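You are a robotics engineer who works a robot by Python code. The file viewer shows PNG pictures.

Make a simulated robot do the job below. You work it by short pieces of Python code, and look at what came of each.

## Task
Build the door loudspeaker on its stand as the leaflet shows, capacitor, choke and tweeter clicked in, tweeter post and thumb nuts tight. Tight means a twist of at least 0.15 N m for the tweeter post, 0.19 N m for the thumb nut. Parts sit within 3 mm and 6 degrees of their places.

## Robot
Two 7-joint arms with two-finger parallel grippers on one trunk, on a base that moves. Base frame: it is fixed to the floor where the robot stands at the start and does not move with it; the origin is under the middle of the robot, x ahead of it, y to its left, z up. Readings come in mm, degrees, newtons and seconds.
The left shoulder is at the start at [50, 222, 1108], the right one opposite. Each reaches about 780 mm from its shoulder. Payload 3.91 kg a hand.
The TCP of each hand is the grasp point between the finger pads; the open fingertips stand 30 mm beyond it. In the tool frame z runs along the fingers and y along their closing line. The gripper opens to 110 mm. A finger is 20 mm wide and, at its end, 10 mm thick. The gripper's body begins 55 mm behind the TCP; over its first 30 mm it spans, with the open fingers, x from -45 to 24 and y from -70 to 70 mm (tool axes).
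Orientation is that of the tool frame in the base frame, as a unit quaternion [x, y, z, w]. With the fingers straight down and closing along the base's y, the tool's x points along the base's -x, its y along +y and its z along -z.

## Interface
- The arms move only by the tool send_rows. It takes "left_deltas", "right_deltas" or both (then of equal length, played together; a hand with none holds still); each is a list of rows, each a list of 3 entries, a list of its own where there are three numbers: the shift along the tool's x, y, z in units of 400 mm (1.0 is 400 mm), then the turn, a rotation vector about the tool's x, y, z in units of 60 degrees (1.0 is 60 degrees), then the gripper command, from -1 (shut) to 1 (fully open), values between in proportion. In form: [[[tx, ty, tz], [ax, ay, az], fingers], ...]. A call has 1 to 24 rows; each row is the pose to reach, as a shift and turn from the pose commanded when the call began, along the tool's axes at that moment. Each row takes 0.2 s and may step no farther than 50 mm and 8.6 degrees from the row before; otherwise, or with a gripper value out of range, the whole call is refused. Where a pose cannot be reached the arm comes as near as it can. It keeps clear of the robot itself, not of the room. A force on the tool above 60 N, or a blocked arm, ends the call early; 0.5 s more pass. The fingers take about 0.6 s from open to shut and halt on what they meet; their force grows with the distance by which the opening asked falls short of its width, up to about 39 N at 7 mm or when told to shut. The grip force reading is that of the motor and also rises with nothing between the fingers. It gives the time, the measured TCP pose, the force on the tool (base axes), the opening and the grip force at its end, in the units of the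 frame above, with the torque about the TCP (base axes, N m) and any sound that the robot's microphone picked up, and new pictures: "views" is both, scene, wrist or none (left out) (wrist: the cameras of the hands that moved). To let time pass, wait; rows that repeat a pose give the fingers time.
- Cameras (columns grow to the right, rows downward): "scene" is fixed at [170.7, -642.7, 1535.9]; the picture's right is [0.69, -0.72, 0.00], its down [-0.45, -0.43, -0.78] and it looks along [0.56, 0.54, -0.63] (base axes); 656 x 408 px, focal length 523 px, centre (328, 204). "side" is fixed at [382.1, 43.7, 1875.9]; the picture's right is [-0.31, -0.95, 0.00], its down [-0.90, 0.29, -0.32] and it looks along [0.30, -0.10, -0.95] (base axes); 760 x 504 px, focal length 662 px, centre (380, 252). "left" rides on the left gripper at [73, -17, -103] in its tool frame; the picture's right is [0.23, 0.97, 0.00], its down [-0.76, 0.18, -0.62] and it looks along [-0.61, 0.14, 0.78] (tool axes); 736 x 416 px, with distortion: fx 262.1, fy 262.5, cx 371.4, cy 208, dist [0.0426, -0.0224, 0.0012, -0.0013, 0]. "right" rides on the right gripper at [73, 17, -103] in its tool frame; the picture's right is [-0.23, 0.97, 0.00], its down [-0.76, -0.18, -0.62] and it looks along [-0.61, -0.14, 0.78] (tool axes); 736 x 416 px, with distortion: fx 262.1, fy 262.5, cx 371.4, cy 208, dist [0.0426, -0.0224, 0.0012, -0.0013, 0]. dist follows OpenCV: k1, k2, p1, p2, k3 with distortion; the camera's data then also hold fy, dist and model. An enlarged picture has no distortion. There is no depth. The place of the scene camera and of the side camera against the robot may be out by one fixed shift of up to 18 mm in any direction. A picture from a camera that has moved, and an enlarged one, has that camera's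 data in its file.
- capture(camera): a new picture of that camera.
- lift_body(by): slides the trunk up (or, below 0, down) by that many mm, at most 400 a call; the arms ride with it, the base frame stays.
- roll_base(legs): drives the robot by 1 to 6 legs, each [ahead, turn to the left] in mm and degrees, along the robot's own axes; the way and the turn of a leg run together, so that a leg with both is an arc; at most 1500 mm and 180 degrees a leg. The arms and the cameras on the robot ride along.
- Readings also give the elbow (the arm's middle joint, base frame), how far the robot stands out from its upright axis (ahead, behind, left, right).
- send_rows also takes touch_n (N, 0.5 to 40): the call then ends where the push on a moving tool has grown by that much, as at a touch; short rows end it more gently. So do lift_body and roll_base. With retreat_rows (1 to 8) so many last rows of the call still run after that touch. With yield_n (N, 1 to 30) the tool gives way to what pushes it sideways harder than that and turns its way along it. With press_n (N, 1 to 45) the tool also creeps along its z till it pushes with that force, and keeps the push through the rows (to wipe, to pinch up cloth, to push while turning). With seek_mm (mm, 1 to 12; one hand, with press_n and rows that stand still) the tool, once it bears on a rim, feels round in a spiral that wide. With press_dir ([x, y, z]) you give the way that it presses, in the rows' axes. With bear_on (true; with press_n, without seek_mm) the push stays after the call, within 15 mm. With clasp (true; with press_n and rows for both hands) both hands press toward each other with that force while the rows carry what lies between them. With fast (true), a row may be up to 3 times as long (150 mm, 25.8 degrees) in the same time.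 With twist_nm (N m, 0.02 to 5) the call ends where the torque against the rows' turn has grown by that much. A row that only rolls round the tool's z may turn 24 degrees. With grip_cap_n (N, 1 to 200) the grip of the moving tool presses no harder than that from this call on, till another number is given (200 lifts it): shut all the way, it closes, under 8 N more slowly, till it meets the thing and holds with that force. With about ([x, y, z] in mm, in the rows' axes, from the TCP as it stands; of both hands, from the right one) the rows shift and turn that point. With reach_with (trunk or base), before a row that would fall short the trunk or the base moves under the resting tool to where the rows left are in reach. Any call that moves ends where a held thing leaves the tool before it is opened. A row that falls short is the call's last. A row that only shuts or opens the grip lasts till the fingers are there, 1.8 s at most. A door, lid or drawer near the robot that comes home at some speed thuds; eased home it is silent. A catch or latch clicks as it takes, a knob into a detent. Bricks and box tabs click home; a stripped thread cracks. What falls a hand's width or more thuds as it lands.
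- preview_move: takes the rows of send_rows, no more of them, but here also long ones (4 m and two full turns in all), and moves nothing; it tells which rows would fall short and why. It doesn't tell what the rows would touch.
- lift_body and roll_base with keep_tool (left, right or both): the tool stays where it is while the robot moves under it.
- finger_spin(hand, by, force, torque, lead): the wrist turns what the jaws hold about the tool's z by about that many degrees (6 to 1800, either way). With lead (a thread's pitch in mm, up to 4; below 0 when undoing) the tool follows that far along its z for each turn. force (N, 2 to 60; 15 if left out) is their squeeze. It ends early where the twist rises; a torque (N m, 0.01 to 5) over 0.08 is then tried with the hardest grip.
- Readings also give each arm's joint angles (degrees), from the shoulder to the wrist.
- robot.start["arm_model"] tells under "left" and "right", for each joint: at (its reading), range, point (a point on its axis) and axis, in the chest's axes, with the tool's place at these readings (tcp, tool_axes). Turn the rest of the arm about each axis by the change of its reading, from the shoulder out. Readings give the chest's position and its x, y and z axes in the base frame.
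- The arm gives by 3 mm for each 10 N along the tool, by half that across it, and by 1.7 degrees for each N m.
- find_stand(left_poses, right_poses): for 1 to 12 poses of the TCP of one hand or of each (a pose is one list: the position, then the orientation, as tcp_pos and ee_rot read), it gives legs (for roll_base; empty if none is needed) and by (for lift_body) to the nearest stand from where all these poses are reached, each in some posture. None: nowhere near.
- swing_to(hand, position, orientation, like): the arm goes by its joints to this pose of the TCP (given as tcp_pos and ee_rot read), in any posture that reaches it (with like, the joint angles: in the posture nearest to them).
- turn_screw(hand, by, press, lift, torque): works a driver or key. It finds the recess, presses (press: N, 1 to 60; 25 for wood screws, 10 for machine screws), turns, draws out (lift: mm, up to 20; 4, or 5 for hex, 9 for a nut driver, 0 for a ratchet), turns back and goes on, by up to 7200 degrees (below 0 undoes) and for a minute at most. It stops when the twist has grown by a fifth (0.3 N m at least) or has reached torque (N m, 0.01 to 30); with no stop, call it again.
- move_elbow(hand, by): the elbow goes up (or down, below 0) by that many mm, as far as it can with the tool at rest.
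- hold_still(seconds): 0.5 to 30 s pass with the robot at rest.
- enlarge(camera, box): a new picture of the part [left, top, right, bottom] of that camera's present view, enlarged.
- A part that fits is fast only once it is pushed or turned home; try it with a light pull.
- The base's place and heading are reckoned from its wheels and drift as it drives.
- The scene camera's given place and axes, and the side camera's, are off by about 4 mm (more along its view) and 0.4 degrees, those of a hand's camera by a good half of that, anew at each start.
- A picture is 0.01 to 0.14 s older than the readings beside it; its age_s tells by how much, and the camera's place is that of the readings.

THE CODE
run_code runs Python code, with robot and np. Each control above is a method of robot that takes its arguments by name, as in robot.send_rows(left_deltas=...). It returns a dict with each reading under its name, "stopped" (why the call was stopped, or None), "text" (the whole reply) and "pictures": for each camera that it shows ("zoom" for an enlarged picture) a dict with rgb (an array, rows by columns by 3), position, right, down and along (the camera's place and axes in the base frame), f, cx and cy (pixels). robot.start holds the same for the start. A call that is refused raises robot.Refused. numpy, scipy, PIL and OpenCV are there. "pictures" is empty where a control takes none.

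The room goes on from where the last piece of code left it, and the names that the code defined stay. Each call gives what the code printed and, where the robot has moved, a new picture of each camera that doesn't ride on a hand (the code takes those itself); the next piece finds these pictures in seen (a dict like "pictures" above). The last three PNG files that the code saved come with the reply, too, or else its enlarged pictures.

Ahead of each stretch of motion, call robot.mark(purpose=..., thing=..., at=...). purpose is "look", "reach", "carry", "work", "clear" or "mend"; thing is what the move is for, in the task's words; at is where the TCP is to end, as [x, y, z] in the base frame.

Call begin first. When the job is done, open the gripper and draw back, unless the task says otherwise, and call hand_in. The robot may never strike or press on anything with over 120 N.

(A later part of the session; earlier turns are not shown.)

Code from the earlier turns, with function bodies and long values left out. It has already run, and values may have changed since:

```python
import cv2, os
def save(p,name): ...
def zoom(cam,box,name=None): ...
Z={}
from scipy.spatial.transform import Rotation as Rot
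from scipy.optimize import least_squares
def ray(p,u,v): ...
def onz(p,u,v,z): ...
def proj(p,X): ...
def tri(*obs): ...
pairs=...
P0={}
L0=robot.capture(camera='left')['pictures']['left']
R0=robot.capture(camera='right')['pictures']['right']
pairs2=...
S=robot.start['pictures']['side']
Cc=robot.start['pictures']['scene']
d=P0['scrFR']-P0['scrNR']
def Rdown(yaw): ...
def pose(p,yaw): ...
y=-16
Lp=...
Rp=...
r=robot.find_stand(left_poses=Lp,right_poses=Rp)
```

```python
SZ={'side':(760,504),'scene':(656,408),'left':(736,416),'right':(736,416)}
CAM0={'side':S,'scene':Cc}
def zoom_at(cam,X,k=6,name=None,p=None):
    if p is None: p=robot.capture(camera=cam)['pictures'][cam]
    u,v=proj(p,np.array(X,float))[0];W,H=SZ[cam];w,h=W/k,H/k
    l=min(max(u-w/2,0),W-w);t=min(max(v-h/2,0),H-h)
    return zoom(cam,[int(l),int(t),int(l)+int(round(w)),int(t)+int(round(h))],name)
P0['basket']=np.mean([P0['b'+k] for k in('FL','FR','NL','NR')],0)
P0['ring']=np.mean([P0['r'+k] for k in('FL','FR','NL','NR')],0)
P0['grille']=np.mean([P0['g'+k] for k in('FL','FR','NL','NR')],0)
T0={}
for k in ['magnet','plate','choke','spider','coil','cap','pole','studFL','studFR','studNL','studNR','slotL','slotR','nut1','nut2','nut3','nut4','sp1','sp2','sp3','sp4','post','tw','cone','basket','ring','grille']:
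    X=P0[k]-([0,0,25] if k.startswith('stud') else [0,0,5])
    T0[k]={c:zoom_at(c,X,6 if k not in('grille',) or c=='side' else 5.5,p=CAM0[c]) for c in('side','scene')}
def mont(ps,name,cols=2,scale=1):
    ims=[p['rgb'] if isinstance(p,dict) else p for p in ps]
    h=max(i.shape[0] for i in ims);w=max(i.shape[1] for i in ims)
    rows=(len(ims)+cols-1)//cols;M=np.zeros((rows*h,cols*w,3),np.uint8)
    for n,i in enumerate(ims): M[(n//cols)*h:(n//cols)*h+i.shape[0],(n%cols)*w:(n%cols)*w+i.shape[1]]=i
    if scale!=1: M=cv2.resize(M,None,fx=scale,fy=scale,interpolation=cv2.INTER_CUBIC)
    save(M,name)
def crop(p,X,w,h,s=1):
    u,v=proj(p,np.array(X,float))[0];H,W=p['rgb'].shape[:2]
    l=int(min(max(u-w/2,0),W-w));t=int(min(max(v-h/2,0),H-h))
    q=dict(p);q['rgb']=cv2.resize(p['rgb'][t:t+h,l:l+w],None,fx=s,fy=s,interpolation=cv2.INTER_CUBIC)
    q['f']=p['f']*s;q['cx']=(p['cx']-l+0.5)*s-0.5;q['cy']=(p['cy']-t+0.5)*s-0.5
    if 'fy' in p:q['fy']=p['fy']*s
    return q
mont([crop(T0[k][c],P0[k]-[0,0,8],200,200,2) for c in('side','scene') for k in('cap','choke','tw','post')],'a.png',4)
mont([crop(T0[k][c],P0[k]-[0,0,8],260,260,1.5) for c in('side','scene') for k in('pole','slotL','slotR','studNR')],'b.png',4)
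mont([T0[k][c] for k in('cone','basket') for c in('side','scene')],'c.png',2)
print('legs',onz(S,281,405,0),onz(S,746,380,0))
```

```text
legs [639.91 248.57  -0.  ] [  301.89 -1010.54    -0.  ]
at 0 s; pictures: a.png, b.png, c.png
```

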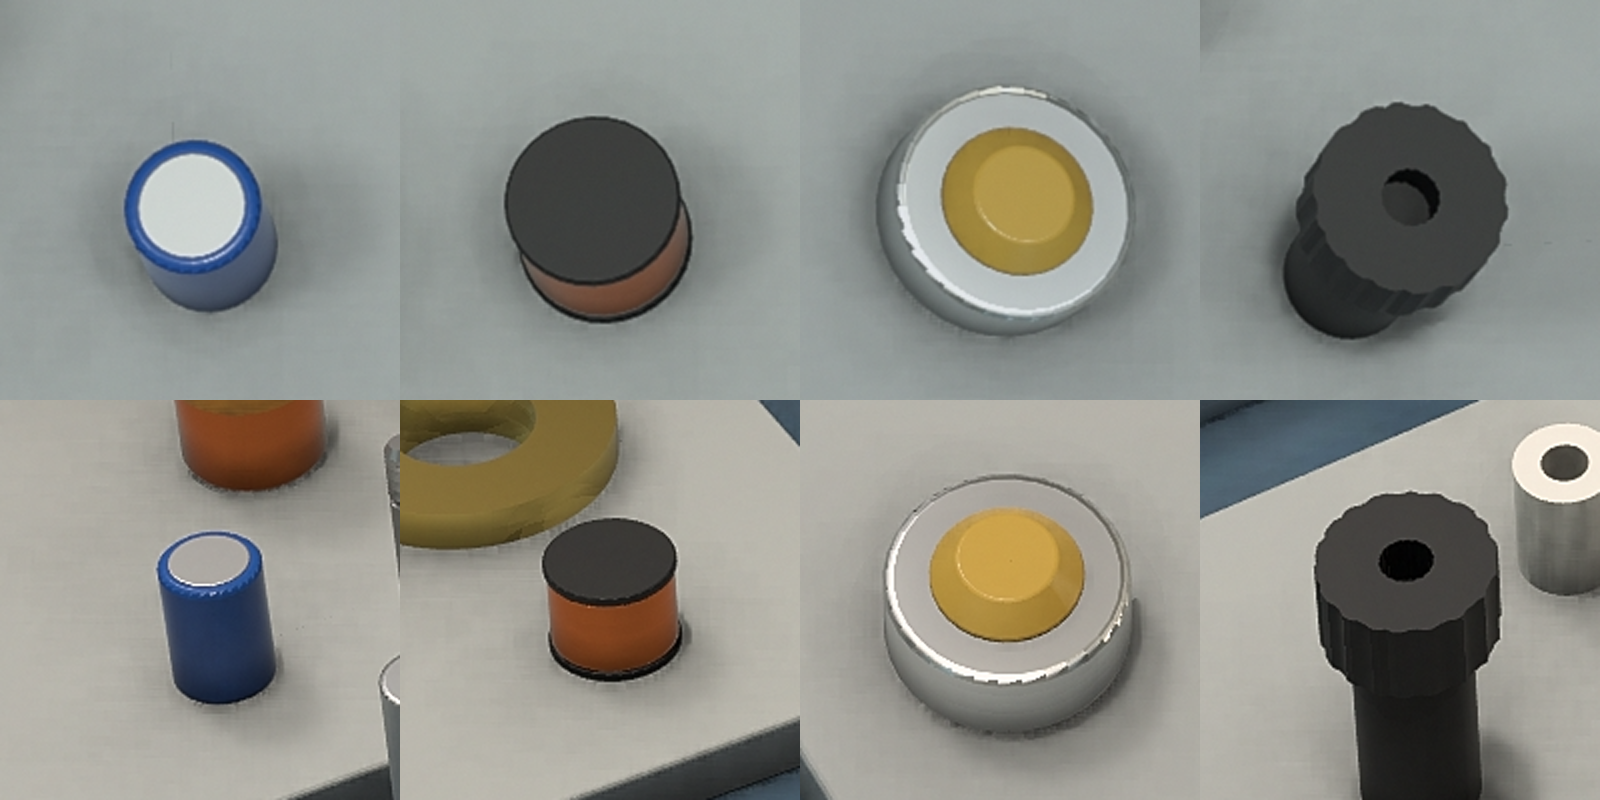

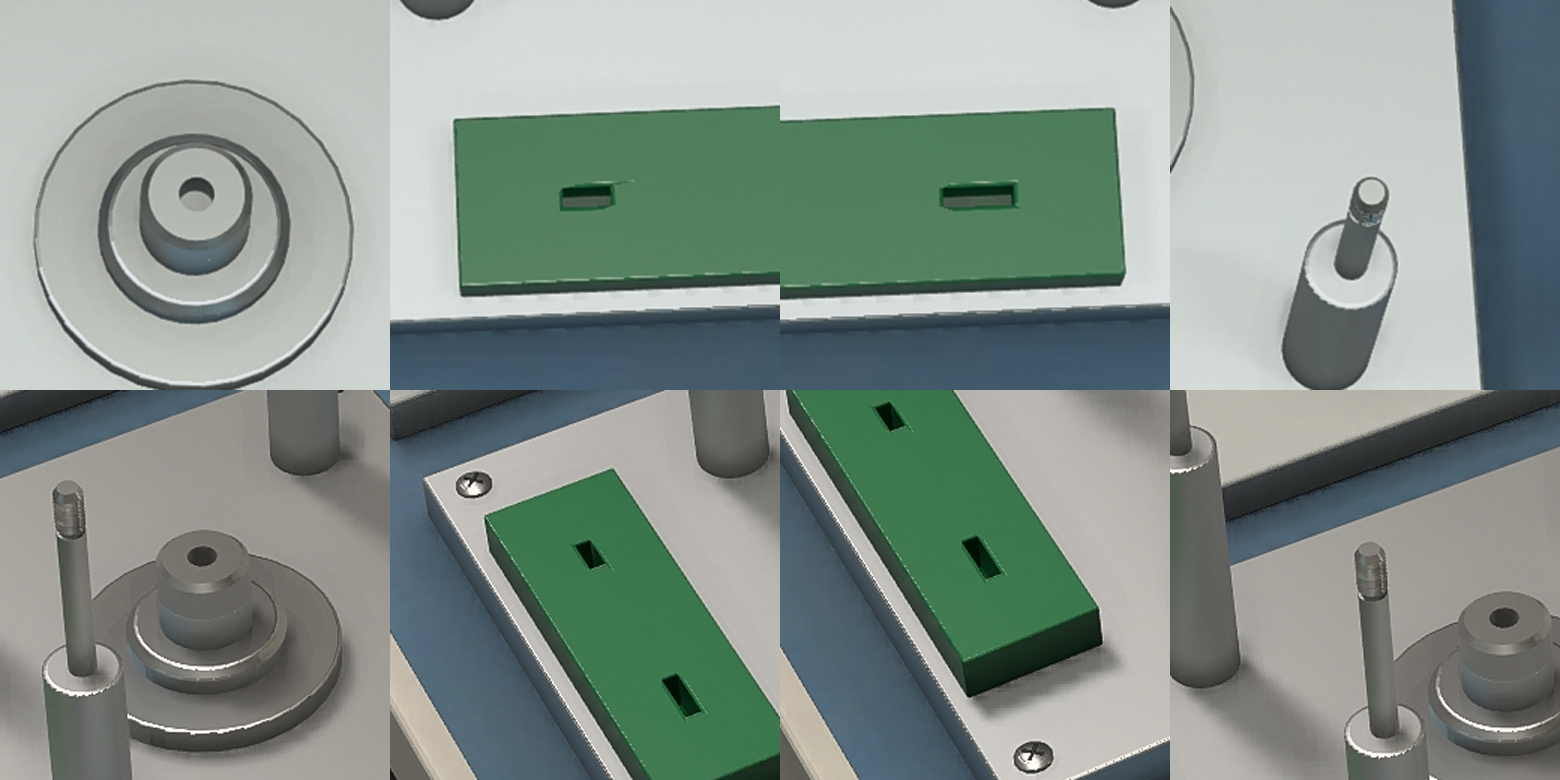

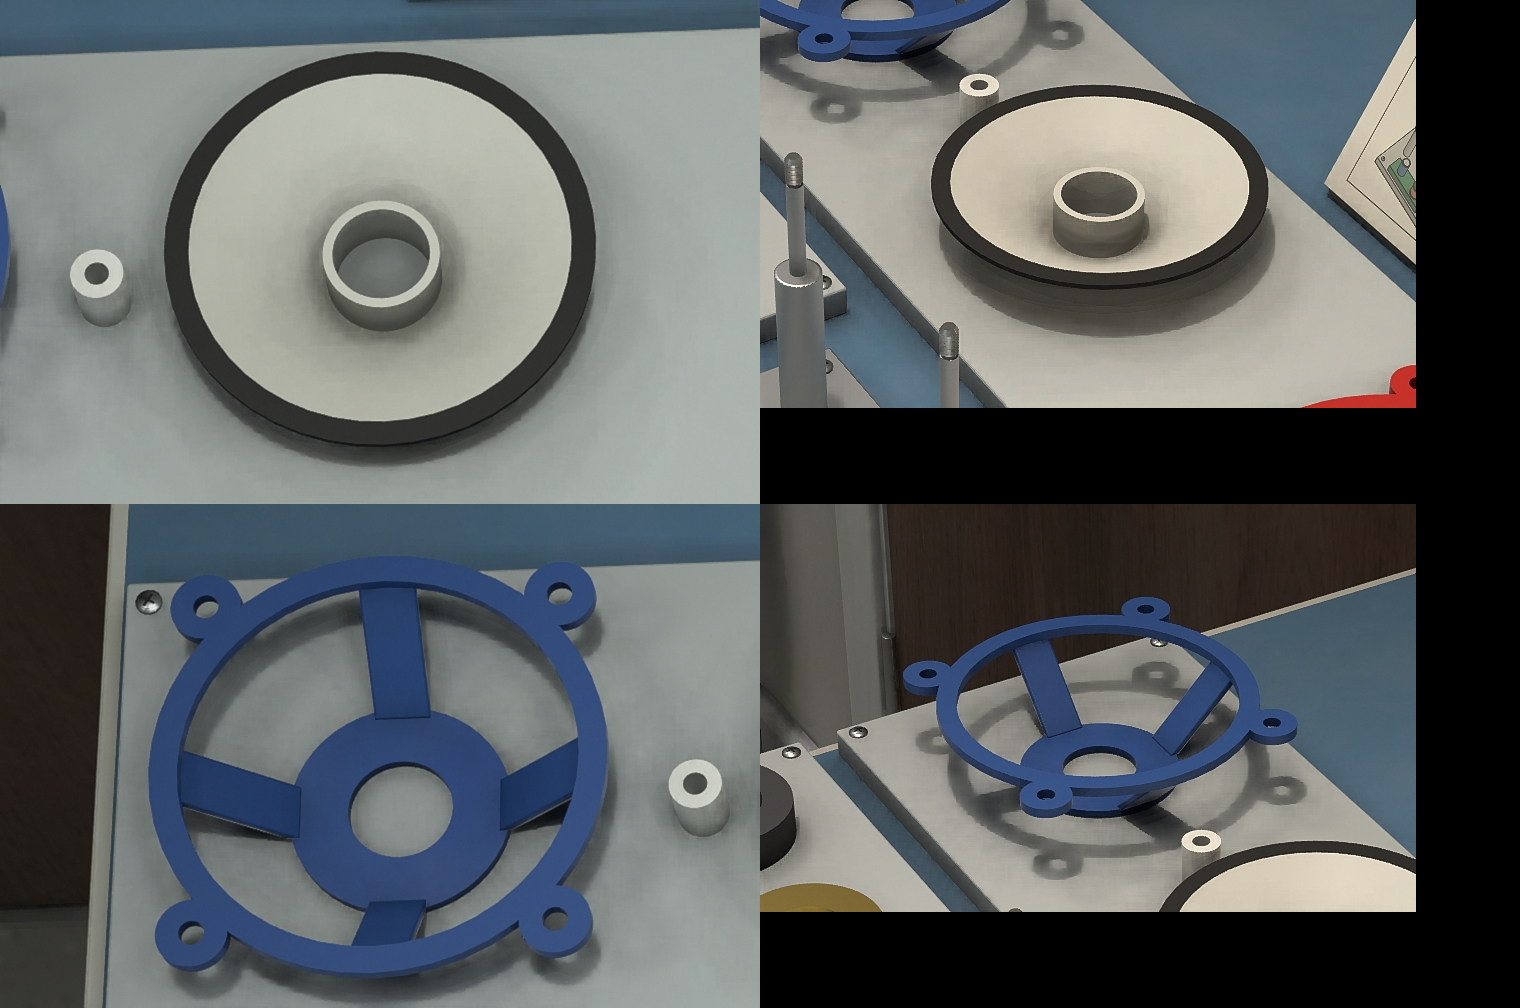

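```python
from scipy import ndimage as ndi
def adj(p,x):
    # x: 3 shift (mm, base), 3 rotvec (deg, base)
    q=dict(p);R=Rot.from_rotvec(np.radians(x[3:6]))
    q['position']=np.array(p['position'])+x[:3]
    for k in('right','down','along'):q[k]=R.apply(np.array(p[k]))
    return q
allp={**pairs,**pairs2}
def res(x):
    out=[]
    for k,(a,b) in allp.items():
        pa=adj(Z[a[0]],x[:6]);pb=adj(Z[b[0]],x[6:])
        o1,d1=ray(pa,a[1],a[2]);o2,d2=ray(pb,b[1],b[2]);n=np.cross(d1,d2);n/=np.linalg.norm(n)
        out.append((o1-o2)@n/0.5)
    def z(k):
        a,b=allp[k];return tri((adj(Z[a[0]],x[:6]),a[1],a[2]),(adj(Z[b[0]],x[6:]),b[1],b[2]))[0][2]
    for g in(['studFL','studFR','studNL','studNR'],['nut1','nut2','nut3','nut4'],['sp1','sp2','sp3','sp4'],['scrNL','scrNR','scrFR']):
        zz=np.array([z(k) for k in g]);out+=list((zz-zz.mean())/0.5)
    return np.r_[out,x[:3]/4,x[3:6]/.4,x[6:9]/4,x[9:]/.4]
s=least_squares(res,np.zeros(12),loss='soft_l1');XC={'side':s.x[:6],'scene':s.x[6:]};print(XC,np.abs(s.fun[:40]*.5).max())
P1={}
for k,(a,b) in allp.items():
    P1[k]=tri((adj(Z[a[0]],XC['side']),a[1],a[2]),(adj(Z[b[0]],XC['scene']),b[1],b[2]))[0]
for n,k in(('basket','b'),('ring','r'),('grille','g')):P1[n]=np.mean([P1[k+j] for j in('FL','FR','NL','NR')],0)
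for k in P1:print(k,P1[k])
T1={k:{c:adj(v[c],XC[c]) for c in v} for k,v in T0.items()}
def circ(c,r,a):
    return np.stack([c[0]+r*np.cos(a),c[1]+r*np.sin(a),c[2]+0*a],1)
def edges(p,c,r,a,w,sig=1.0):
    img=p.setdefault('_f',ndi.gaussian_filter(np.sqrt(p['rgb'].astype(float))*16,(sig,sig,0)))
    uv=proj(p,circ(c,r,a));t=proj(p,circ(c,r,a+1e-3))-uv;t/=np.linalg.norm(t,axis=1)[:,None];n=np.stack([t[:,1],-t[:,0]],1)
    s=np.arange(-w-1,w+1.01,.25);pts=uv[:,None]+n[:,None]*s[None,:,None]
    H,W=img.shape[:2];ok=(pts[...,0].min(1)>1)&(pts[...,0].max(1)<W-2)&(pts[...,1].min(1)>1)&(pts[...,1].max(1)<H-2)
    v=np.stack([ndi.map_coordinates(img[...,k],[pts[...,1],pts[...,0]],order=1,mode='nearest') for k in range(3)],-1)
    g=np.linalg.norm(v[:,4:]-v[:,:-4],axis=2);ss=s[2:-2]
    g2=g*np.exp(-.5*(ss/(1.2*w))**2);i=g2.argmax(1);gm=g[np.arange(len(a)),i]
    ok&=(gm>2.5)&(i>0)&(i<len(ss)-1)
    return uv+n*ss[i][:,None],n,ok,gm
def fitc(ps,c,r,free='xyzr',arcs=None,w=(6,4,2.5),N=72,verbose=None):
    # horizontal circle fitted to edges in one or more pictures; arcs: per picture (a0,a1) deg or list of them
    if isinstance(ps,dict):ps=[ps]
    x=np.r_[np.array(c,float),r];idx=['xyzr'.index(k) for k in free]
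    for ww in w:
        obs=[]
        for j,p in enumerate(ps):
            ar=arcs[j] if arcs is not None and arcs[j] is not None else (0,360)
            if np.isscalar(ar[0]):ar=[ar]
            a=np.concatenate([np.radians(np.linspace(a0,a1,max(6,int(N*(a1-a0)/360)),endpoint=False)) for a0,a1 in ar])
            e,n,ok,gm=edges(p,x[:3],x[3],a,ww);obs.append((p,a[ok],e[ok],n[ok]))
        def f(y):
            xx=x.copy();xx[idx]=y
            return np.concatenate([((proj(p,circ(xx[:3],xx[3],a))-e)*n).sum(1) for p,a,e,n in obs if len(a)])
        s=least_squares(f,x[idx],loss='cauchy',f_scale=.7);x[idx]=s.x
    if verbose:print(verbose,x[:3],'dia %.2f'%(2*x[3]),'n',len(s.fun),'med %.2f'%np.median(np.abs(s.fun)))
    return x[:3],x[3]
def draw(p,circles=(),pts=(),lines=(),col=(0,255,0)):
    im=np.ascontiguousarray(p['rgb']).copy()
    for c,r in circles:
        for u,v in proj(p,circ(np.array(c,float),r,np.linspace(0,2*np.pi,int(max(24,min(120,r*4))),endpoint=False))):
            if abs(u)<5e3 and abs(v)<5e3: cv2.circle(im,(int(round(u)),int(round(v))),1,col,-1)
    for X in pts:
        u,v=proj(p,np.array(X,float))[0];cv2.drawMarker(im,(int(round(u)),int(round(v))),(255,0,255),cv2.MARKER_CROSS,10,1)
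    for A,B in lines:
        uv=proj(p,np.array([A,B],float));cv2.line(im,tuple(int(round(t)) for t in uv[0]),tuple(int(round(t)) for t in uv[1]),(255,255,0),1)
    return im
D={}
for nm,k,r in[('magnetO','magnet',28),('magnetI','magnet',16.5),('plateO','plate',27),('plateI','plate',12.7),('choke','choke',11),('spiderO','spider',25.5),('spiderI','spider',23.3),('coilO','coil',11.5),('coilI','coil',10),('cap','cap',6.6),('coneO','cone',15.7),('coneI','cone',13.2),('nut','nut2',13),('nutI','nut2',3.1),('spO','sp2',7),('spI','sp2',3.3),('postO','post',12),('postI','post',3.5),('poleI','pole',3)]:
    D[nm]=fitc(list(T1[k].values()),P1[k],r,verbose=nm)
```

```text
{'side': array([-0.58, -0.31,  0.39,  0.21, -0.05, -0.22]), 'scene': array([ 0.58,  0.32, -0.39,  0.04,  0.23,  0.15])} 0.8612568728450045
magnet [771.09 191.28 856.55]
plate [748.47 111.85 849.02]
choke [730.59  49.6  859.37]
spider [706.45 211.79 848.99]
coil [683.83 121.77 878.03]
cap [639.76  75.54 866.19]
pole [654.16 -73.15 871.04]
studFL [715.91 -39.04 948.46]
studFR [ 688.56 -134.63  947.94]
studNL [620.26 -11.5  948.38]
studNR [ 593.25 -107.17  947.96]
slotL [572.17 -23.61 851.49]
slotR [558.93 -69.54 851.99]
scrNL [574.63  21.32 841.06]
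scrNR [ 536.87 -111.1   841.27]
scrFR [ 699.46 -157.66  841.46]
nut1 [ 633.51 -203.96  854.07]
nut2 [ 608.66 -265.57  854.54]
nut3 [ 591.56 -315.53  854.81]
nut4 [ 571.33 -363.02  854.47]
sp1 [ 669.99 -259.17  860.35]
sp2 [ 648.17 -312.63  860.99]
sp3 [ 578.23 -194.08  860.91]
post [ 534.49 -209.85  888.73]
tw [ 507.5  -305.24  853.99]
sp4 [877.91  34.02 860.78]
cone [859.12 -44.15 859.39]
bFL [965.16 149.53 877.56]
bFR [938.45  54.13 876.86]
bNL [870.66 177.19 876.28]
bNR [842.84  81.22 876.97]
rFL [ 865.23 -184.97  848.9 ]
rFR [ 845.75 -282.59  848.62]
rNL [ 767.82 -165.33  848.79]
rNR [ 748.35 -262.95  848.49]
gFL [ 830.77 -335.64  847.27]
gFR [ 803.44 -431.83  846.04]
gNL [ 735.17 -307.64  847.14]
gNR [ 707.85 -403.62  846.04]
ghub [ 769.45 -369.45  856.96]
basket [904.28 115.52 876.92]
ring [ 806.79 -223.96  848.7 ]
grille [ 769.31 -369.68  846.62]
magnetO [771.12 191.25 857.19] dia 59.59 n 143 med 0.25
magnetI [771.12 191.25 857.18] dia 35.68 n 143 med 0.25
plateO [748.44 111.93 848.96] dia 57.65 n 141 med 0.26
plateI [748.48 111.94 849.08] dia 27.74 n 137 med 0.24
choke [730.68  49.78 859.3 ] dia 24.04 n 144 med 0.29
spiderO [706.53 211.87 849.18] dia 49.54 n 143 med 0.24
spiderI [706.53 211.87 849.17] dia 49.54 n 143 med 0.25
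coilO [683.32 121.85 878.87] dia 20.71 n 144 med 0.24
coilI [683.32 121.85 878.88] dia 20.71 n 144 med 0.24
cap [639.93  75.88 865.89] dia 13.81 n 144 med 0.24
coneO [857.87 -44.79 859.67] dia 30.28 n 126 med 0.58
coneI [859.04 -43.9  859.92] dia 27.44 n 144 med 0.23
nut [ 608.68 -265.27  854.4 ] dia 24.39 n 143 med 0.28
nutI [ 608.74 -265.36  854.52] dia 6.29 n 144 med 0.24
spO [ 648.42 -312.92  860.53] dia 14.98 n 144 med 0.23
spI [ 648.43 -312.94  860.52] dia 6.73 n 144 med 0.23
postO [ 534.54 -209.69  888.12] dia 24.53 n 141 med 0.50
postI [ 534.54 -209.71  888.25] dia 7.23 n 144 med 0.24
poleI [654.22 -73.17 870.58] dia 6.22 n 144 med 0.23
at 0 s; pictures: none, as the robot has not moved
```

```python
def F(nm,k,c,r,free='xyzr',arcs=None,w=(5,3,2),cams=('side','scene')):
    D[nm]=fitc([T1[k][j] for j in cams],c,r,free,arcs,w,verbose=nm);D[nm+'_k']=k;return D[nm]
def at(c,z):return np.array([c[0],c[1],z],float)
near=[(130,230),(170,290)]
pc=D['poleI'][0]
F('poleTop','pole',pc,8.3,'zr');F('pole9','pole',at(pc,868),9.6,'zr',near);F('poleStep','pole',at(pc,852),15,'zr');F('poleBack','pole',at(pc,846.5),28,'zr',[None,(170,330)])
F('magB','magnet',at(D['magnetO'][0],841),29.8,'z',near)
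F('plateB','plate',at(D['plateO'][0],841),28.8,'z',near)
F('chokeB','choke',at(D['choke'][0],841),12,'z',near)
F('capB','cap',at(D['cap'][0],841),9,'zr',near)
F('spiderO','spider',D['spiderI'][0],26.8,'zr',w=(3,2));F('spiderH','spider',at(D['spiderI'][0],842.5),13.3,'zr');F('spiderB','spider',at(D['spiderI'][0],841),26.8,'z',near)
F('coilO','coil',D['coilI'][0],12.5,'r',[(-60,60),(0,100)],w=(3,2));F('coilB','coil',at(D['coilI'][0],841),12.5,'zr',near)
cc=D['coneI'][0]
F('coneO','cone',cc,16.6,'r',w=(3,2));F('coneRim','cone',at(cc,866),60,'xyzr',w=(10,5,2));F('coneRimI','cone',at(cc,866),53.5,'xyzr',w=(10,5,2));F('coneCollarB','cone',at(cc,845),16.6,'z',near,w=(8,4,2))
bc=P1['basket']
F('bRimO','basket',bc,64,'xyzr',w=(8,4,2));F('bRimI','basket',bc,56,'xyzr',w=(8,4,2));F('bHubI','basket',at(bc,845),14.7,'xyzr',w=(8,4,2));F('bHubO','basket',at(bc,845),31,'zr',w=(8,4,2))
F('rO','ring',P1['ring'],63.5,'xyzr',w=(8,4,2));F('rI','ring',P1['ring'],55.5,'xyzr',w=(8,4,2))
F('gO','grille',P1['grille'],63.5,'xyzr',w=(8,4,2));F('gHub','grille',P1['ghub'],12,'xyzr')
F('twO','tw',at(P1['tw'],850),15,'xyzr');F('twD','tw',at(P1['tw'],850),10,'xyzr');F('twB','tw',at(D['twD'][0],839),17,'zr',[(90,200),(170,290)])
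F('studSh','studNR',at(P1['studNR'],906),7,'zr',w=(8,4,2));F('studB','studNR',at(P1['studNR'],841),8,'zr',near,w=(8,4,2))
F('postB','post',at(D['postI'][0],841),8.5,'zr',[(90,170),(170,290)],w=(8,4,2));F('postHB','post',at(D['postI'][0],874),12.3,'z',[(90,170),(170,290)],w=(8,4,2))
F('nutB','nut2',at(D['nutI'][0],841),12.2,'z',near);F('spB','sp2',at(D['spI'][0],841),7.5,'z',near)
def ov(k,names,c):return draw(T1[k][c],[D[n] for n in names])
mont([ov(k,n,'scene') for k,n in[('pole',['poleTop','pole9','poleStep','poleBack','studSh','studB']),('plate',['magB','plateB','chokeB','capB','spiderO','spiderH','spiderB','coilO','coilB']),('cone',['coneO','coneRim','coneRimI','coneCollarB']),('basket',['bRimO','bRimI','bHubI','bHubO']),('post',['postB','postHB','twO','twD','twB','nutB','spB']),('grille',['gO','gHub','rO','rI'])]],'a.png',2)
```

```text
poleTop [654.22 -73.17 870.65] dia 17.02 n 134 med 0.25
pole9 [654.22 -73.17 868.86] dia 19.51 n 39 med 0.23
poleStep [654.22 -73.17 851.85] dia 30.35 n 128 med 0.39
poleBack [654.22 -73.17 846.6 ] dia 57.44 n 101 med 0.26
magB [771.12 191.25 841.47] dia 59.60 n 44 med 0.26
plateB [748.44 111.93 841.16] dia 57.60 n 44 med 0.25
chokeB [730.68  49.78 841.58] dia 24.00 n 44 med 0.37
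capB [639.93  75.88 841.23] dia 17.57 n 44 med 0.05
spiderO [706.53 211.87 849.03] dia 54.58 n 130 med 0.24
spiderH [706.53 211.87 843.51] dia 27.64 n 144 med 0.24
spiderB [706.53 211.87 840.66] dia 53.60 n 44 med 0.49
coilO [683.32 121.85 878.88] dia 24.86 n 29 med 0.45
coilB [683.32 121.85 841.73] dia 26.02 n 44 med 0.24
coneO [859.04 -43.9  859.92] dia 33.05 n 144 med 0.22
coneRim [858.75 -43.86 865.85] dia 121.44 n 144 med 0.29
coneRimI [859.05 -43.9  865.59] dia 107.23 n 144 med 0.23
coneCollarB [859.04 -43.9  843.55] dia 33.20 n 44 med 0.25
bRimO [904.53 115.71 876.87] dia 127.10 n 122 med 0.25
bRimI [904.58 115.75 876.79] dia 111.13 n 144 med 0.25
bHubI [905.22 115.96 841.69] dia 28.61 n 125 med 0.61
bHubO [904.28 115.52 844.57] dia 64.41 n 108 med 0.78
rO [ 806.89 -223.95  848.65] dia 127.13 n 128 med 0.23
rI [ 806.87 -223.97  848.7 ] dia 111.23 n 144 med 0.13
gO [ 769.36 -370.    846.64] dia 127.11 n 125 med 0.24
gHub [ 769.42 -370.06  857.14] dia 25.40 n 135 med 0.34
twO [ 507.24 -305.26  850.41] dia 30.11 n 144 med 0.30
twD [ 507.16 -305.51  851.59] dia 19.93 n 144 med 0.25
twB [ 507.16 -305.51  838.17] dia 30.50 n 46 med 0.50
studSh [ 593.25 -107.17  905.78] dia 13.96 n 80 med 1.04
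studB [ 593.25 -107.17  842.17] dia 16.98 n 20 med 0.24
postB [ 534.54 -209.71  840.73] dia 16.65 n 40 med 0.03
postHB [ 534.54 -209.71  874.85] dia 24.60 n 27 med 0.49
nutB [ 608.74 -265.36  841.12] dia 24.40 n 44 med 0.43
spB [ 648.43 -312.94  840.7 ] dia 15.00 n 41 med 0.23
at 0 s; pictures: a.png
```

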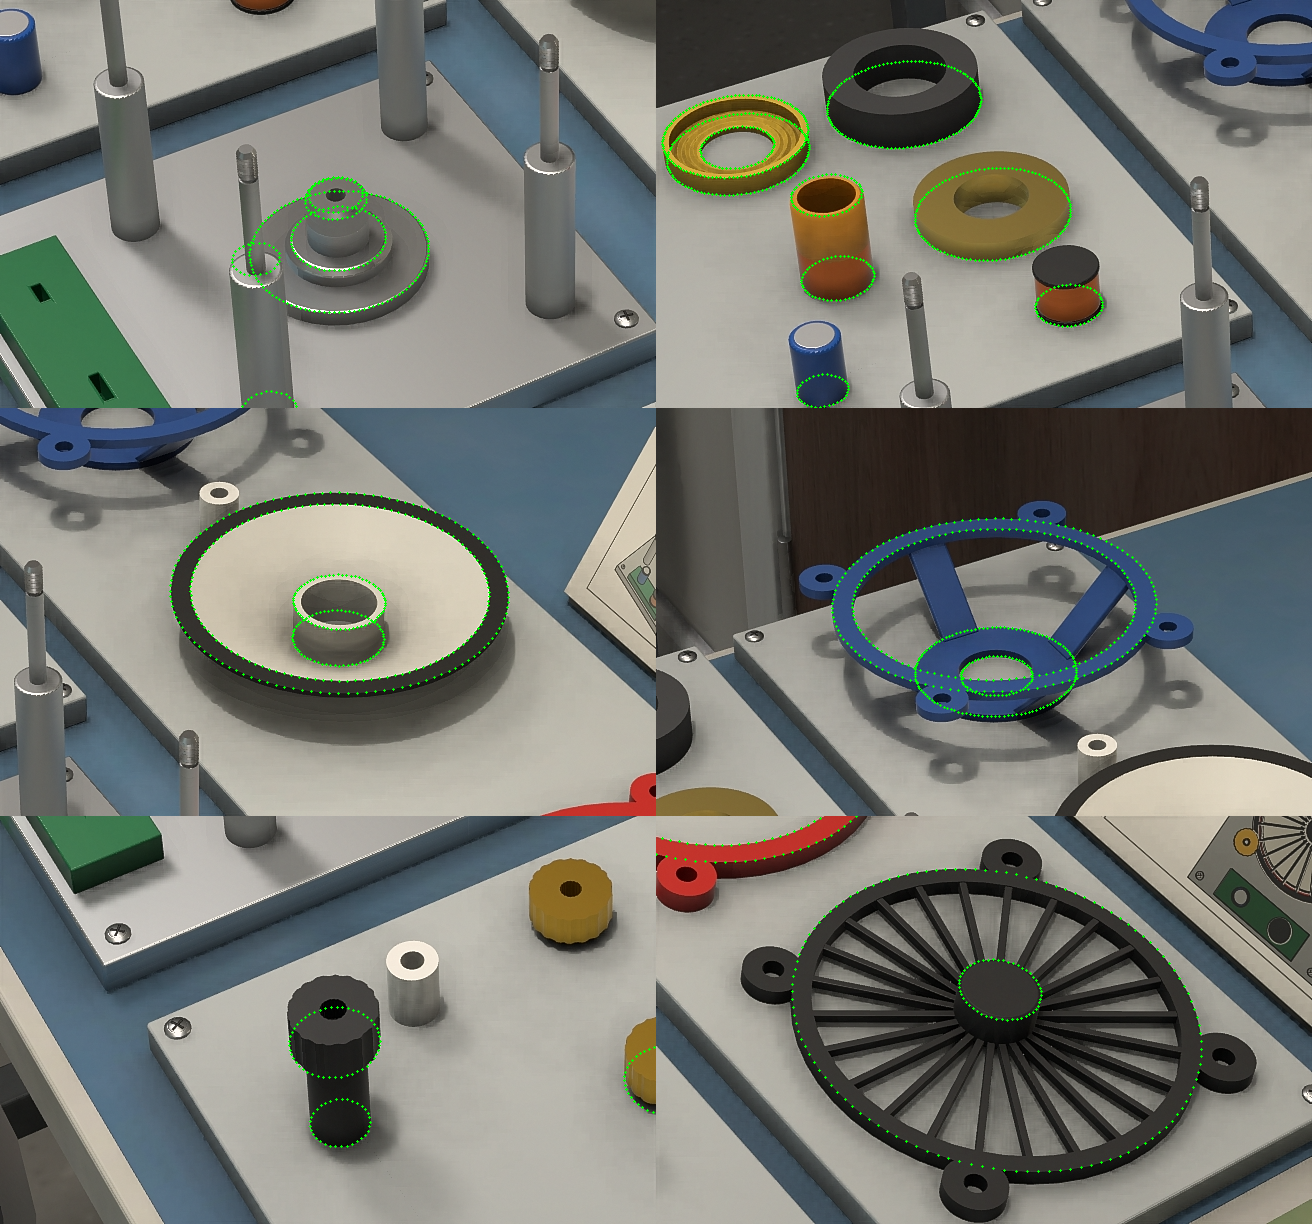

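```python
AM=robot.start['arm_model']
def fk(h,q):
    m=AM[h];R=np.eye(3);t=np.zeros(3);pts=[]
    for i in range(7):
        p=np.array(m['point'][i]);a=np.array(m['axis'][i]);a=a/np.linalg.norm(a)
        Ri=Rot.from_rotvec(a*np.radians(q[i]-m['at'][i])).as_matrix()
        pts.append(R@p+t);t=R@(p-Ri@p)+t;R=R@Ri
    return R@np.array(m['tcp'])+t,R@np.array(m['tool_axes']).T,pts
def ik(h,p,R,q0):
    rg=np.array(AM[h]['range'],float);q0=np.clip(q0,rg[:,0]+.5,rg[:,1]-.5)
    def f(q):
        t,Rq,_=fk(h,q);return np.r_[t-p,Rot.from_matrix(Rq@R.T).as_rotvec()*200,(q-q0)*0.003]
    s=least_squares(f,q0,bounds=(rg[:,0],rg[:,1]));return s.x,np.abs(s.fun[:6]).max()
HD=-15.85
def uv(X):
    c,s=np.cos(np.radians(HD)),np.sin(np.radians(HD));return np.array([X[0]*c+X[1]*s,-X[0]*s+X[1]*c,X[2]])
for k in ['choke','cap','magnet','plate','coil','spider','basket','cone','sp4','pole','slotL','slotR','ring','grille','post','tw','sp1','sp2','sp3','nut1','nut2','nut3','nut4']:print(k,uv(P1[k]))
for zc in(1107,1170,1210):
  print('trunk',zc)
  for h,ks,yaws in(('left',[('choke',880),('slotR',890),('slotR',1010),('spider',875),('spider',1020),('basket',875),('basket',1010),('cone',885),('pole',885),('pole',1020)],[110]),('right',[('ring',875),('grille',880),('tw',875),('tw',1010),('studFL',980),('studNR',1010)],[-110])):
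    q=np.array(AM[h]['at'])
    for k,z in ks:
      for yw in yaws:
        X=uv(P1[k]);X[2]=z;q0=q.copy();q0[6]=0
        q1,e=ik(h,X-[275,85,zc],Rdown(yw).as_matrix(),q0);print(' ',h,k,z,yw,q1.round(),round(e,1),fk(h,q1)[2][3].round())
```

```text
choke [689.27 247.25 859.37]
cap [594.81 247.4  866.19]
magnet [689.54 394.6  856.55]
plate [689.47 312.02 849.02]
coil [624.57 303.91 878.03]
spider [621.74 396.68 848.99]
basket [838.35 358.1  876.92]
cone [838.52 192.17 859.39]
sp4 [835.24 272.5  860.78]
pole [649.26 108.29 871.04]
slotL [556.86 133.56 851.49]
slotR [556.68  85.76 851.99]
ring [837.28   4.9  848.7 ]
grille [ 841.03 -145.51  846.62]
post [571.48 -55.9  888.73]
tw [ 571.58 -155.02  853.99]
sp1 [715.3  -66.33 860.35]
sp2 [ 708.91 -123.72  860.99]
sp3 [609.25 -28.77 860.91]
nut1 [665.13 -23.18 854.07]
nut2 [658.05 -89.24 854.54]
nut3 [ 655.25 -141.97  854.81]
nut4 [ 648.76 -193.18  854.47]
trunk 1107
  left choke 880 110 [  94.   43. -102.  109.  -90.   80.   -4.] 0.0 [279. 413.  12.]
  left slotR 890 110 [ 94.  15. -99. 121. -91.  82.  36.] 0.0 [342. 280.  16.]
  left slotR 1010 110 [111.  16. -89. 119. -69.  86.  32.] 0.0 [321. 287. 106.]
  left spider 875 110 [  98.   76. -107.  123.  -94.   81.  -23.] 0.0 [139. 507.   6.]
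  left spider 1020 110 [112.  75. -93. 120. -76. 102. -23.] 0.0 [142. 504.  36.]
  left basket 875 110 [  92.   37. -102.   64.  -84.   81.  -43.] 0.0 [301. 384.   3.]
  left basket 1010 110 [104.  35. -98.  61. -80.  96. -44.] 0.0 [297. 379.  60.]
  left cone 885 110 [  92.   16. -101.   60.  -83.   82.  -27.] 0.0 [341. 287.   7.]
  left pole 885 110 [  94.   20. -100.  107.  -89.   80.   16.] 0.0 [336. 306.  15.]
  left pole 1020 110 [109.  20. -91. 103. -72.  91.  13.] 0.0 [321. 307.  91.]
  right ring 875 -110 [ 87.  13. -93.  57. -91.  85. -25.] 0.0 [ 344. -268.  -18.]
  right grille 880 -110 [ 86.  32. -91.  64. -92.  86. -38.] 0.0 [ 311. -365.  -17.]
  right tw 875 -110 [ 80.  71. -90. 137. -99.  86.  -3.] 0.0 [ 166. -496.  -20.]
  right tw 1010 -110 [ 96.  68. -74. 134. -73. 104.  -2.] 0.0 [ 176. -492.   19.]
  right studFL 980 -110 [ 97.   0. -87.  78. -83.  94.   8.] 0.0 [ 345. -204.   40.]
  right studNR 1010 -110 [ 99.  21. -81. 115. -77.  98.  25.] 0.0 [ 330. -312.   50.]
trunk 1170
  left choke 880 110 [  88.   42. -106.  106.  -97.   73.   -4.] 0.0 [284. 406. -16.]
  left slotR 890 110 [  84.   14. -104.  119. -102.   80.   36.] 0.0 [341. 278. -33.]
  left slotR 1010 110 [102.  16. -94. 121. -80.  83.  35.] 0.0 [336. 283.  61.]
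  left spider 875 110 [  91.   73. -113.  120. -101.   71.  -21.] 0.0 [153. 502.  -7.]
  left spider 1020 110 [106.  77. -99. 123. -83.  93. -23.] 0.0 [135. 507.  21.]
  left basket 875 110 [  85.   35. -104.   60.  -85.   74.  -44.] 0.0 [305. 375. -26.]
  left basket 1010 110 [  98.   37. -100.   64.  -82.   89.  -43.] 0.0 [297. 385.  33.]
  left cone 885 110 [  86.   15. -104.   56.  -85.   76.  -28.] 0.0 [342. 278. -25.]
  left pole 885 110 [  87.   19. -104.  104.  -97.   76.   16.] 0.0 [337. 300. -22.]
  left pole 1020 110 [102.  21. -95. 106. -80.  86.  15.] 0.0 [330. 308.  57.]
  right ring 875 -110 [ 81.  11. -95.  53. -93.  79. -27.] 0.0 [ 342. -258.  -49.]
  right grille 880 -110 [ 80.  31. -93.  61. -93.  79. -40.] 0.0 [ 312. -357.  -45.]
  right tw 875 -110 [  72.   69.  -96.  133. -110.   78.   -3.] 0.0 [ 171. -492.  -41.]
  right tw 1010 -110 [ 89.  71. -81. 138. -85.  95.  -3.] 0.0 [ 167. -497.    1.]
  right studFL 980 -110 [ 91.   1. -91.  79. -89.  89.   9.] 0.0 [ 348. -205.    4.]
  right studNR 1010 -110 [ 91.  22. -85. 117. -86.  94.  26.] 0.0 [ 334. -314.    8.]
trunk 1210
  left choke 880 110 [  83.   40. -108.  103. -101.   69.   -4.] 0.0 [287. 399. -35.]
  left slotR 890 110 [  79.   14. -107.  116. -109.   78.   35.] 0.0 [337. 276. -62.]
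  left slotR 1010 110 [ 96.  15. -97. 122. -88.  82.  36.] 0.0 [341. 281.  30.]
  left spider 875 110 [  86.   70. -115.  116. -105.   65.  -20.] 0.0 [166. 497. -17.]
  left spider 1020 110 [ 102.   77. -103.  124.  -89.   87.  -23.] 0.0 [135. 508.  14.]
  left basket 875 110 [  81.   32. -104.   56.  -86.   70.  -46.] 0.0 [308. 365. -46.]
  left basket 1010 110 [  95.   37. -101.   65.  -83.   84.  -43.] 0.0 [299. 386.  17.]
  left cone 885 110 [  82.   13. -105.   52.  -86.   72.  -30.] 0.0 [341. 268. -47.]
  left pole 885 110 [  82.   18. -107.  101. -102.   73.   16.] 0.0 [336. 295. -46.]
  left pole 1020 110 [ 97.  20. -98. 107. -85.  83.  16.] 0.0 [334. 307.  34.]
  right ring 875 -110 [ 77.   9. -97.  48. -94.  75. -29.] 0.0 [ 339. -247.  -69.]
  right grille 880 -110 [ 77.  29. -94.  57. -94.  75. -41.] 0.0 [ 313. -347.  -64.]
  right tw 875 -110 [  68.   66.  -99.  129. -117.   74.   -2.] 0.0 [ 176. -487.  -55.]
  right tw 1010 -110 [ 84.  71. -86. 138. -93.  90.  -3.] 0.0 [ 165. -497.  -11.]
  right studFL 980 -110 [ 87.   0. -94.  79. -93.  86.   8.] 0.0 [ 347. -204.  -18.]
  right studNR 1010 -110 [ 86.  22. -88. 118. -93.  92.  26.] 0.0 [ 333. -315.  -18.]
at 0 s; pictures: none, as the robot has not moved
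```

```python
def base_of(u,v):
    c,s=np.cos(np.radians(HD)),np.sin(np.radians(HD));return np.array([u*c-v*s,u*s+v*c])
def drive(legs):
    x=np.zeros(2);th=0
    for L,a in legs:
        a=np.radians(a);ch=L*np.sinc(a/2/np.pi);x=x+ch*np.array([np.cos(th+a/2),np.sin(th+a/2)]);th+=a
    return x
g=base_of(255,85)
s=least_squares(lambda y:drive([[y[0],y[1]],[y[0],HD-y[1]]])-g,[140,12])
legs=[[round(float(s.x[0]),1),round(float(s.x[1]),1)],[round(float(s.x[0]),1),round(float(HD-s.x[1]),1)]];print(g,legs)
robot.mark(purpose='reach',thing='choke',at=[730.7,49.8,878.])
LAST=r=robot.roll_base(legs=legs);print(r['text'])
for c in('side','scene'):
    p=robot.capture(camera=c)['pictures'][c];print(c,p['position'],p['along'])
save(robot.capture(camera='left')['pictures']['left'],'a.png');save(robot.capture(camera='right')['pictures']['right'],'b.png')
```

```text
[268.52  12.12] [[135.6, 13.1], [135.6, -28.9]]
clock: 3.0
left_tcp_pos: [670.7, 21.1, 1209.6]
left_ee_rot: [0.138, 0.99, 0.0, 0.001]
left_wrist_force: [0.3, -0.8, 0.8]
left_torque: [0.01, 0.0, -0.01]
left_grip_width: 110.1
left_gripper_force: 0.1
left_joint angles: [125.8, 29.1, -82.2, 86.0, -57.8, 115.2, -113.4]
left_elbow: [621.0, 275.2, 1268.2]
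right_tcp_pos: [523.1, -215.0, 1141.3]
right_ee_rot: [0.138, 0.99, 0.0, 0.0]
right_wrist_force: [-0.9, -0.3, -0.5]
right_torque: [-0.02, 0.0, -0.03]
right_grip_width: 110.1
right_gripper_force: 0.0
right_joint angles: [110.6, 40.5, -65.8, 114.7, -57.1, 115.2, -94.7]
right_elbow: [417.9, -449.3, 1200.0]
trunk travel left (down, up): [-350.0, 132.0]
robot x, y, heading: [269.3, 15.4, -16.2]
stands out: [430.0, 293.0, 415.0, 470.0]
chest position: [267.9, 11.8, 1108.6]
chest axes: [[0.9615, -0.2749, -0.0002], [0.2749, 0.9615, 0.0001], [0.0002, -0.0002, 1.0]]
side [ 382.1   43.7 1875.9] [ 0.3  -0.1  -0.95]
scene [ 170.7 -642.7 1535.9] [ 0.56  0.54 -0.63]
at 3 s; pictures: scene, side, a.png, b.png
```

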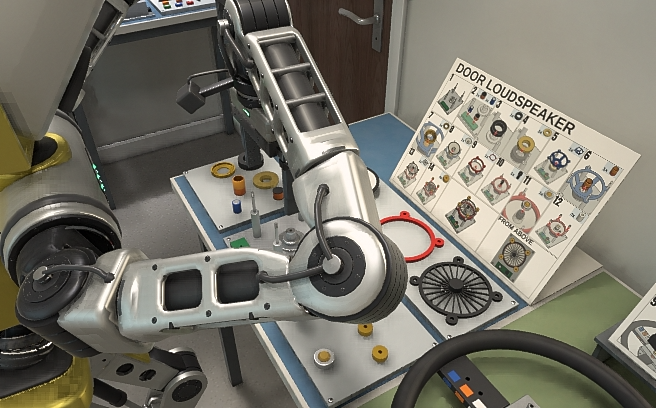

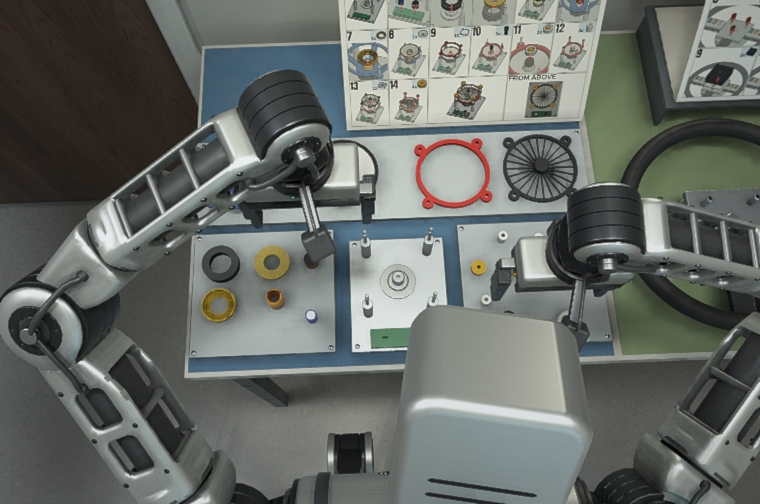

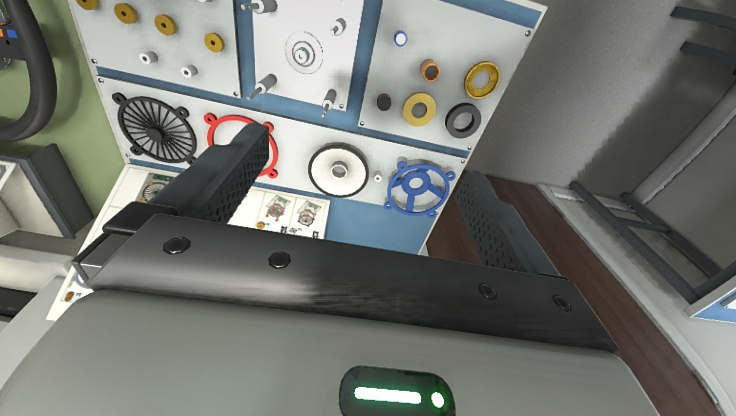

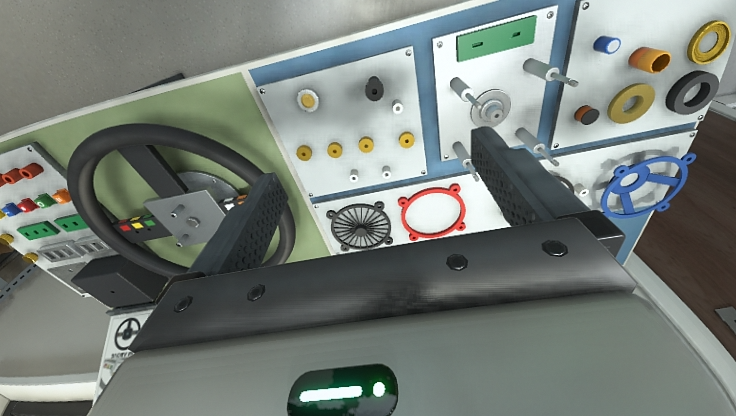

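```python
zoom('side',[225,120,395,270],'a.png');zoom('side',[480,200,660,350],'b.png')
pl=robot.capture(camera='left');print({k:v for k,v in pl.items() if k!='pictures'})
a=zoom('left',[170,100,310,240]);b=zoom('left',[430,160,570,300]);c=zoom('right',[170,160,310,300]);d=zoom('right',[440,110,580,250])
mont([a,b,c,d],'c.png')
print({k:v for k,v in a.items() if k!='rgb'})
```

```text
{'stopped': None, 'text': 'taken', 'taken': ''}
{'position': array([ 595.4,   25.8, 1312.7]), 'right': array([ 0.05,  1.  , -0.  ]), 'down': array([ 0.78, -0.04,  0.63]), 'along': array([ 0.62, -0.03, -0.78]), 'f': 784.7, 'cx': 754.6, 'cy': 320.5, 'age_s': 0.044}
at 3 s; pictures: a.png, b.png, c.png
```

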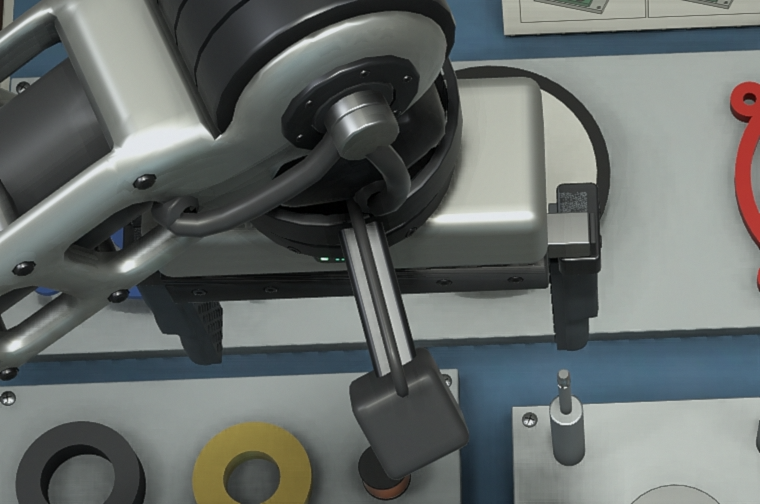

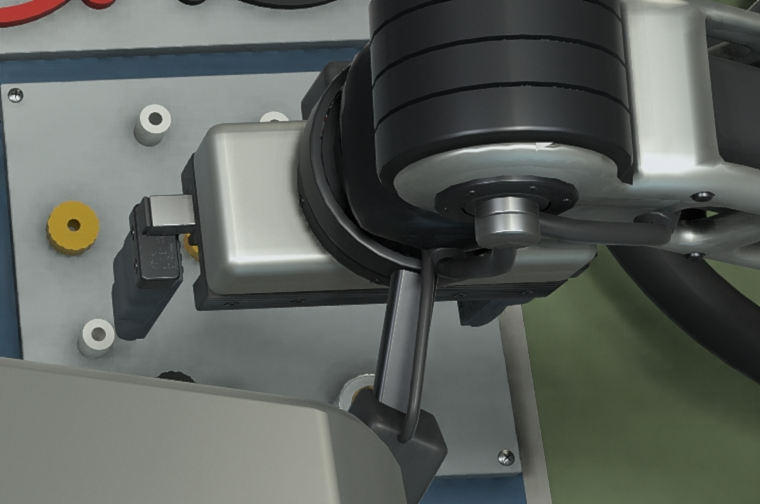

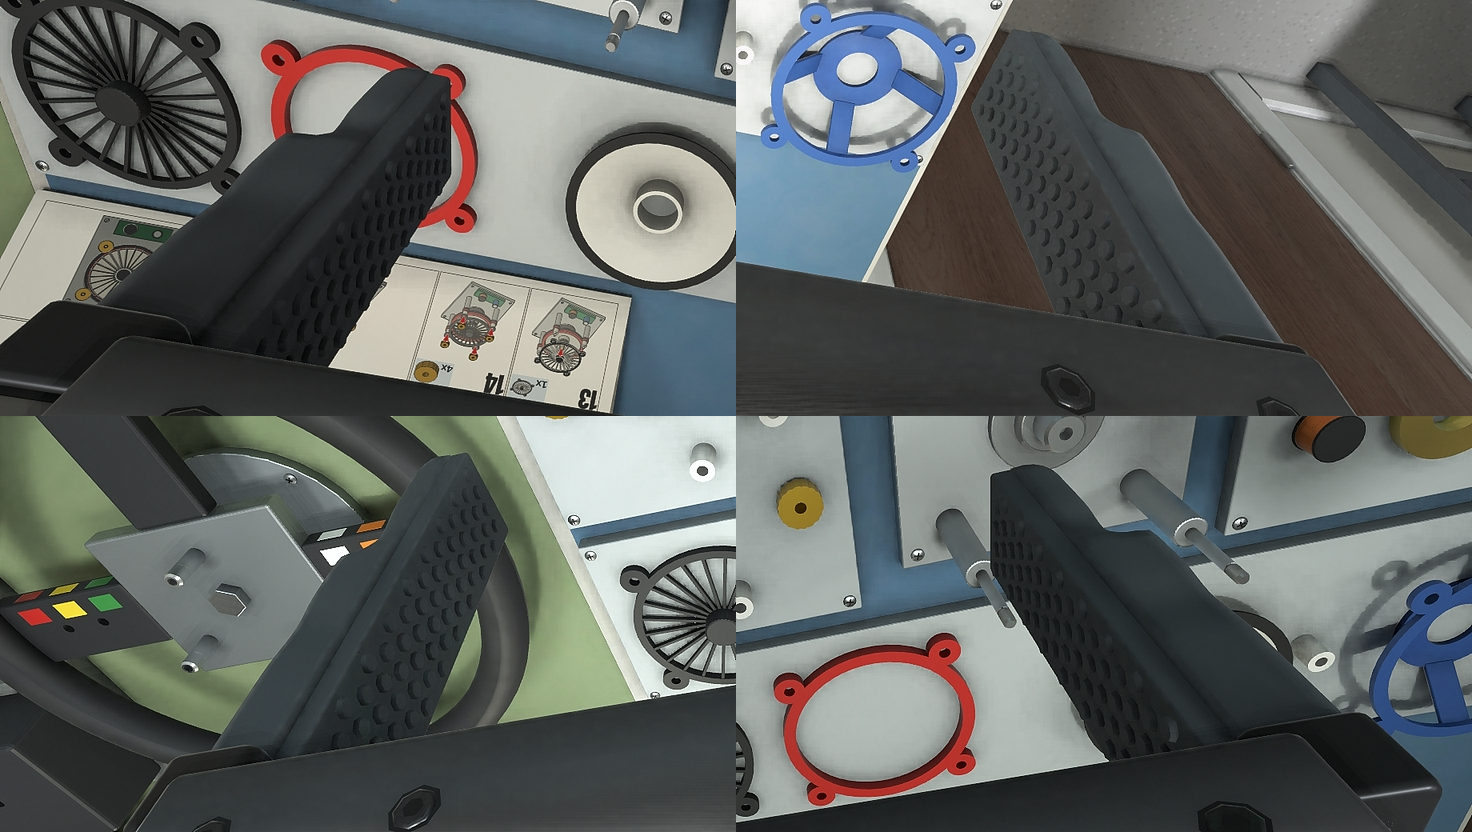

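```python
# feature model in the fixed cameras' frame: name -> [centre, radius]
FM={}
def addf(n,k,c,r,free='xyzr'):
    FM[n]=list(fitc(list(T1[k].values()),c,r,free,w=(4,2.5),verbose=n))
for k in('nut1','nut2','nut3','nut4'):addf(k,k,P1[k],3.15)
for k in('sp1','sp2','sp3','sp4'):addf(k,k,P1[k],7.5)
FM['magnet']=list(D['magnetO']);FM['plate']=list(D['plateI']);FM['choke']=list(D['choke']);FM['cap']=list(D['cap']);FM['spider']=list(D['spiderI']);FM['coil']=list(D['coilI'])
FM['cone']=list(D['coneI']);FM['post']=list(D['postI']);FM['pole']=list(D['poleI']);FM['tw']=list(D['twD'])
for n,k in(('basket','b'),('ring','r'),('grille','g')):
    for j in('FL','FR','NL','NR'):addf(k+j,n,P1[k+j],3.6)
Lp=robot.capture(camera='left')['pictures']['left'];Rp=robot.capture(camera='right')['pictures']['right']
for p,obs in((Lp,{'nut1':(213,42),'nut2':(165,24),'sp1':(188,72),'choke':(384,102),'cap':(401,39),'sp4':(378,179),'cone':(340,169),'magnet':(464,120),'pole':(302,55)}),(Rp,{'nut1':(406,139),'nut4':(304,153),'post':(375,89),'cap':(612,45),'choke':(590,116),'pole':(494,112),'tw':(307,100),'sp3':(398,108)})):
    print(p['position'])
    for k,(u,v) in obs.items():print(k,onz(p,u,v,FM[k][0][2])-FM[k][0])
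```

```text
nut1 [ 633.53 -203.81  854.57] dia 6.28 n 144 med 0.18
nut2 [ 608.74 -265.35  854.51] dia 6.29 n 144 med 0.21
nut3 [ 591.83 -315.54  854.51] dia 6.28 n 144 med 0.23
nut4 [ 571.24 -363.27  854.52] dia 6.27 n 144 med 0.24
sp1 [ 670.07 -259.33  860.54] dia 14.95 n 144 med 0.22
sp2 [ 648.42 -312.91  860.53] dia 14.98 n 144 med 0.22
sp3 [ 578.23 -194.18  860.45] dia 14.98 n 144 med 0.20
sp4 [877.84  33.95 861.06] dia 14.96 n 144 med 0.23
bFL [965.81 149.79 877.04] dia 6.89 n 144 med 0.21
bFR [938.62  54.27 876.84] dia 6.97 n 142 med 0.26
bNL [870.45 177.2  876.93] dia 6.90 n 144 med 0.21
bNR [843.13  81.62 876.8 ] dia 6.92 n 144 med 0.25
rFL [ 865.37 -184.98  848.87] dia 6.97 n 144 med 0.22
rFR [ 845.84 -282.53  848.76] dia 6.96 n 144 med 0.05
rNL [ 767.95 -165.38  848.76] dia 6.95 n 144 med 0.21
rNR [ 748.4  -262.96  848.69] dia 6.97 n 144 med 0.19
gFL [ 831.02 -336.2   846.85] dia 6.90 n 144 med 0.17
gFR [ 803.04 -431.69  846.79] dia 6.94 n 141 med 0.19
gNL [ 735.68 -308.27  846.68] dia 6.93 n 140 med 0.19
gNR [ 707.69 -403.78  846.64] dia 6.98 n 141 med 0.20
[ 595.4   25.8 1312.7]
nut1 [ 5.78 -5.06 -0.  ]
nut2 [ 6.03 -1.95 -0.  ]
sp1 [ 5.62 -1.41  0.  ]
choke [ 2.74 -9.74  0.  ]
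cap [  6.36 -10.18   0.  ]
sp4 [ 4.73 -8.89  0.  ]
cone [-2.53 -5.27  0.  ]
magnet [  0.39 -12.25   0.  ]
pole [ 4.51 -5.58  0.  ]
[ 457.6 -179.5 1245.3]
nut1 [  1.68 -11.22   0.  ]
nut4 [ 5.83 -7.05  0.  ]
post [ 4.99 -9.37  0.  ]
cap [  1.64 -19.13   0.  ]
choke [  0.41 -16.65   0.  ]
pole [ -2.62 -16.2    0.  ]
tw [  6.76 -10.33   0.  ]
sp3 [  5.94 -11.19   0.  ]
at 3 s; pictures: none, as the robot has not moved
```

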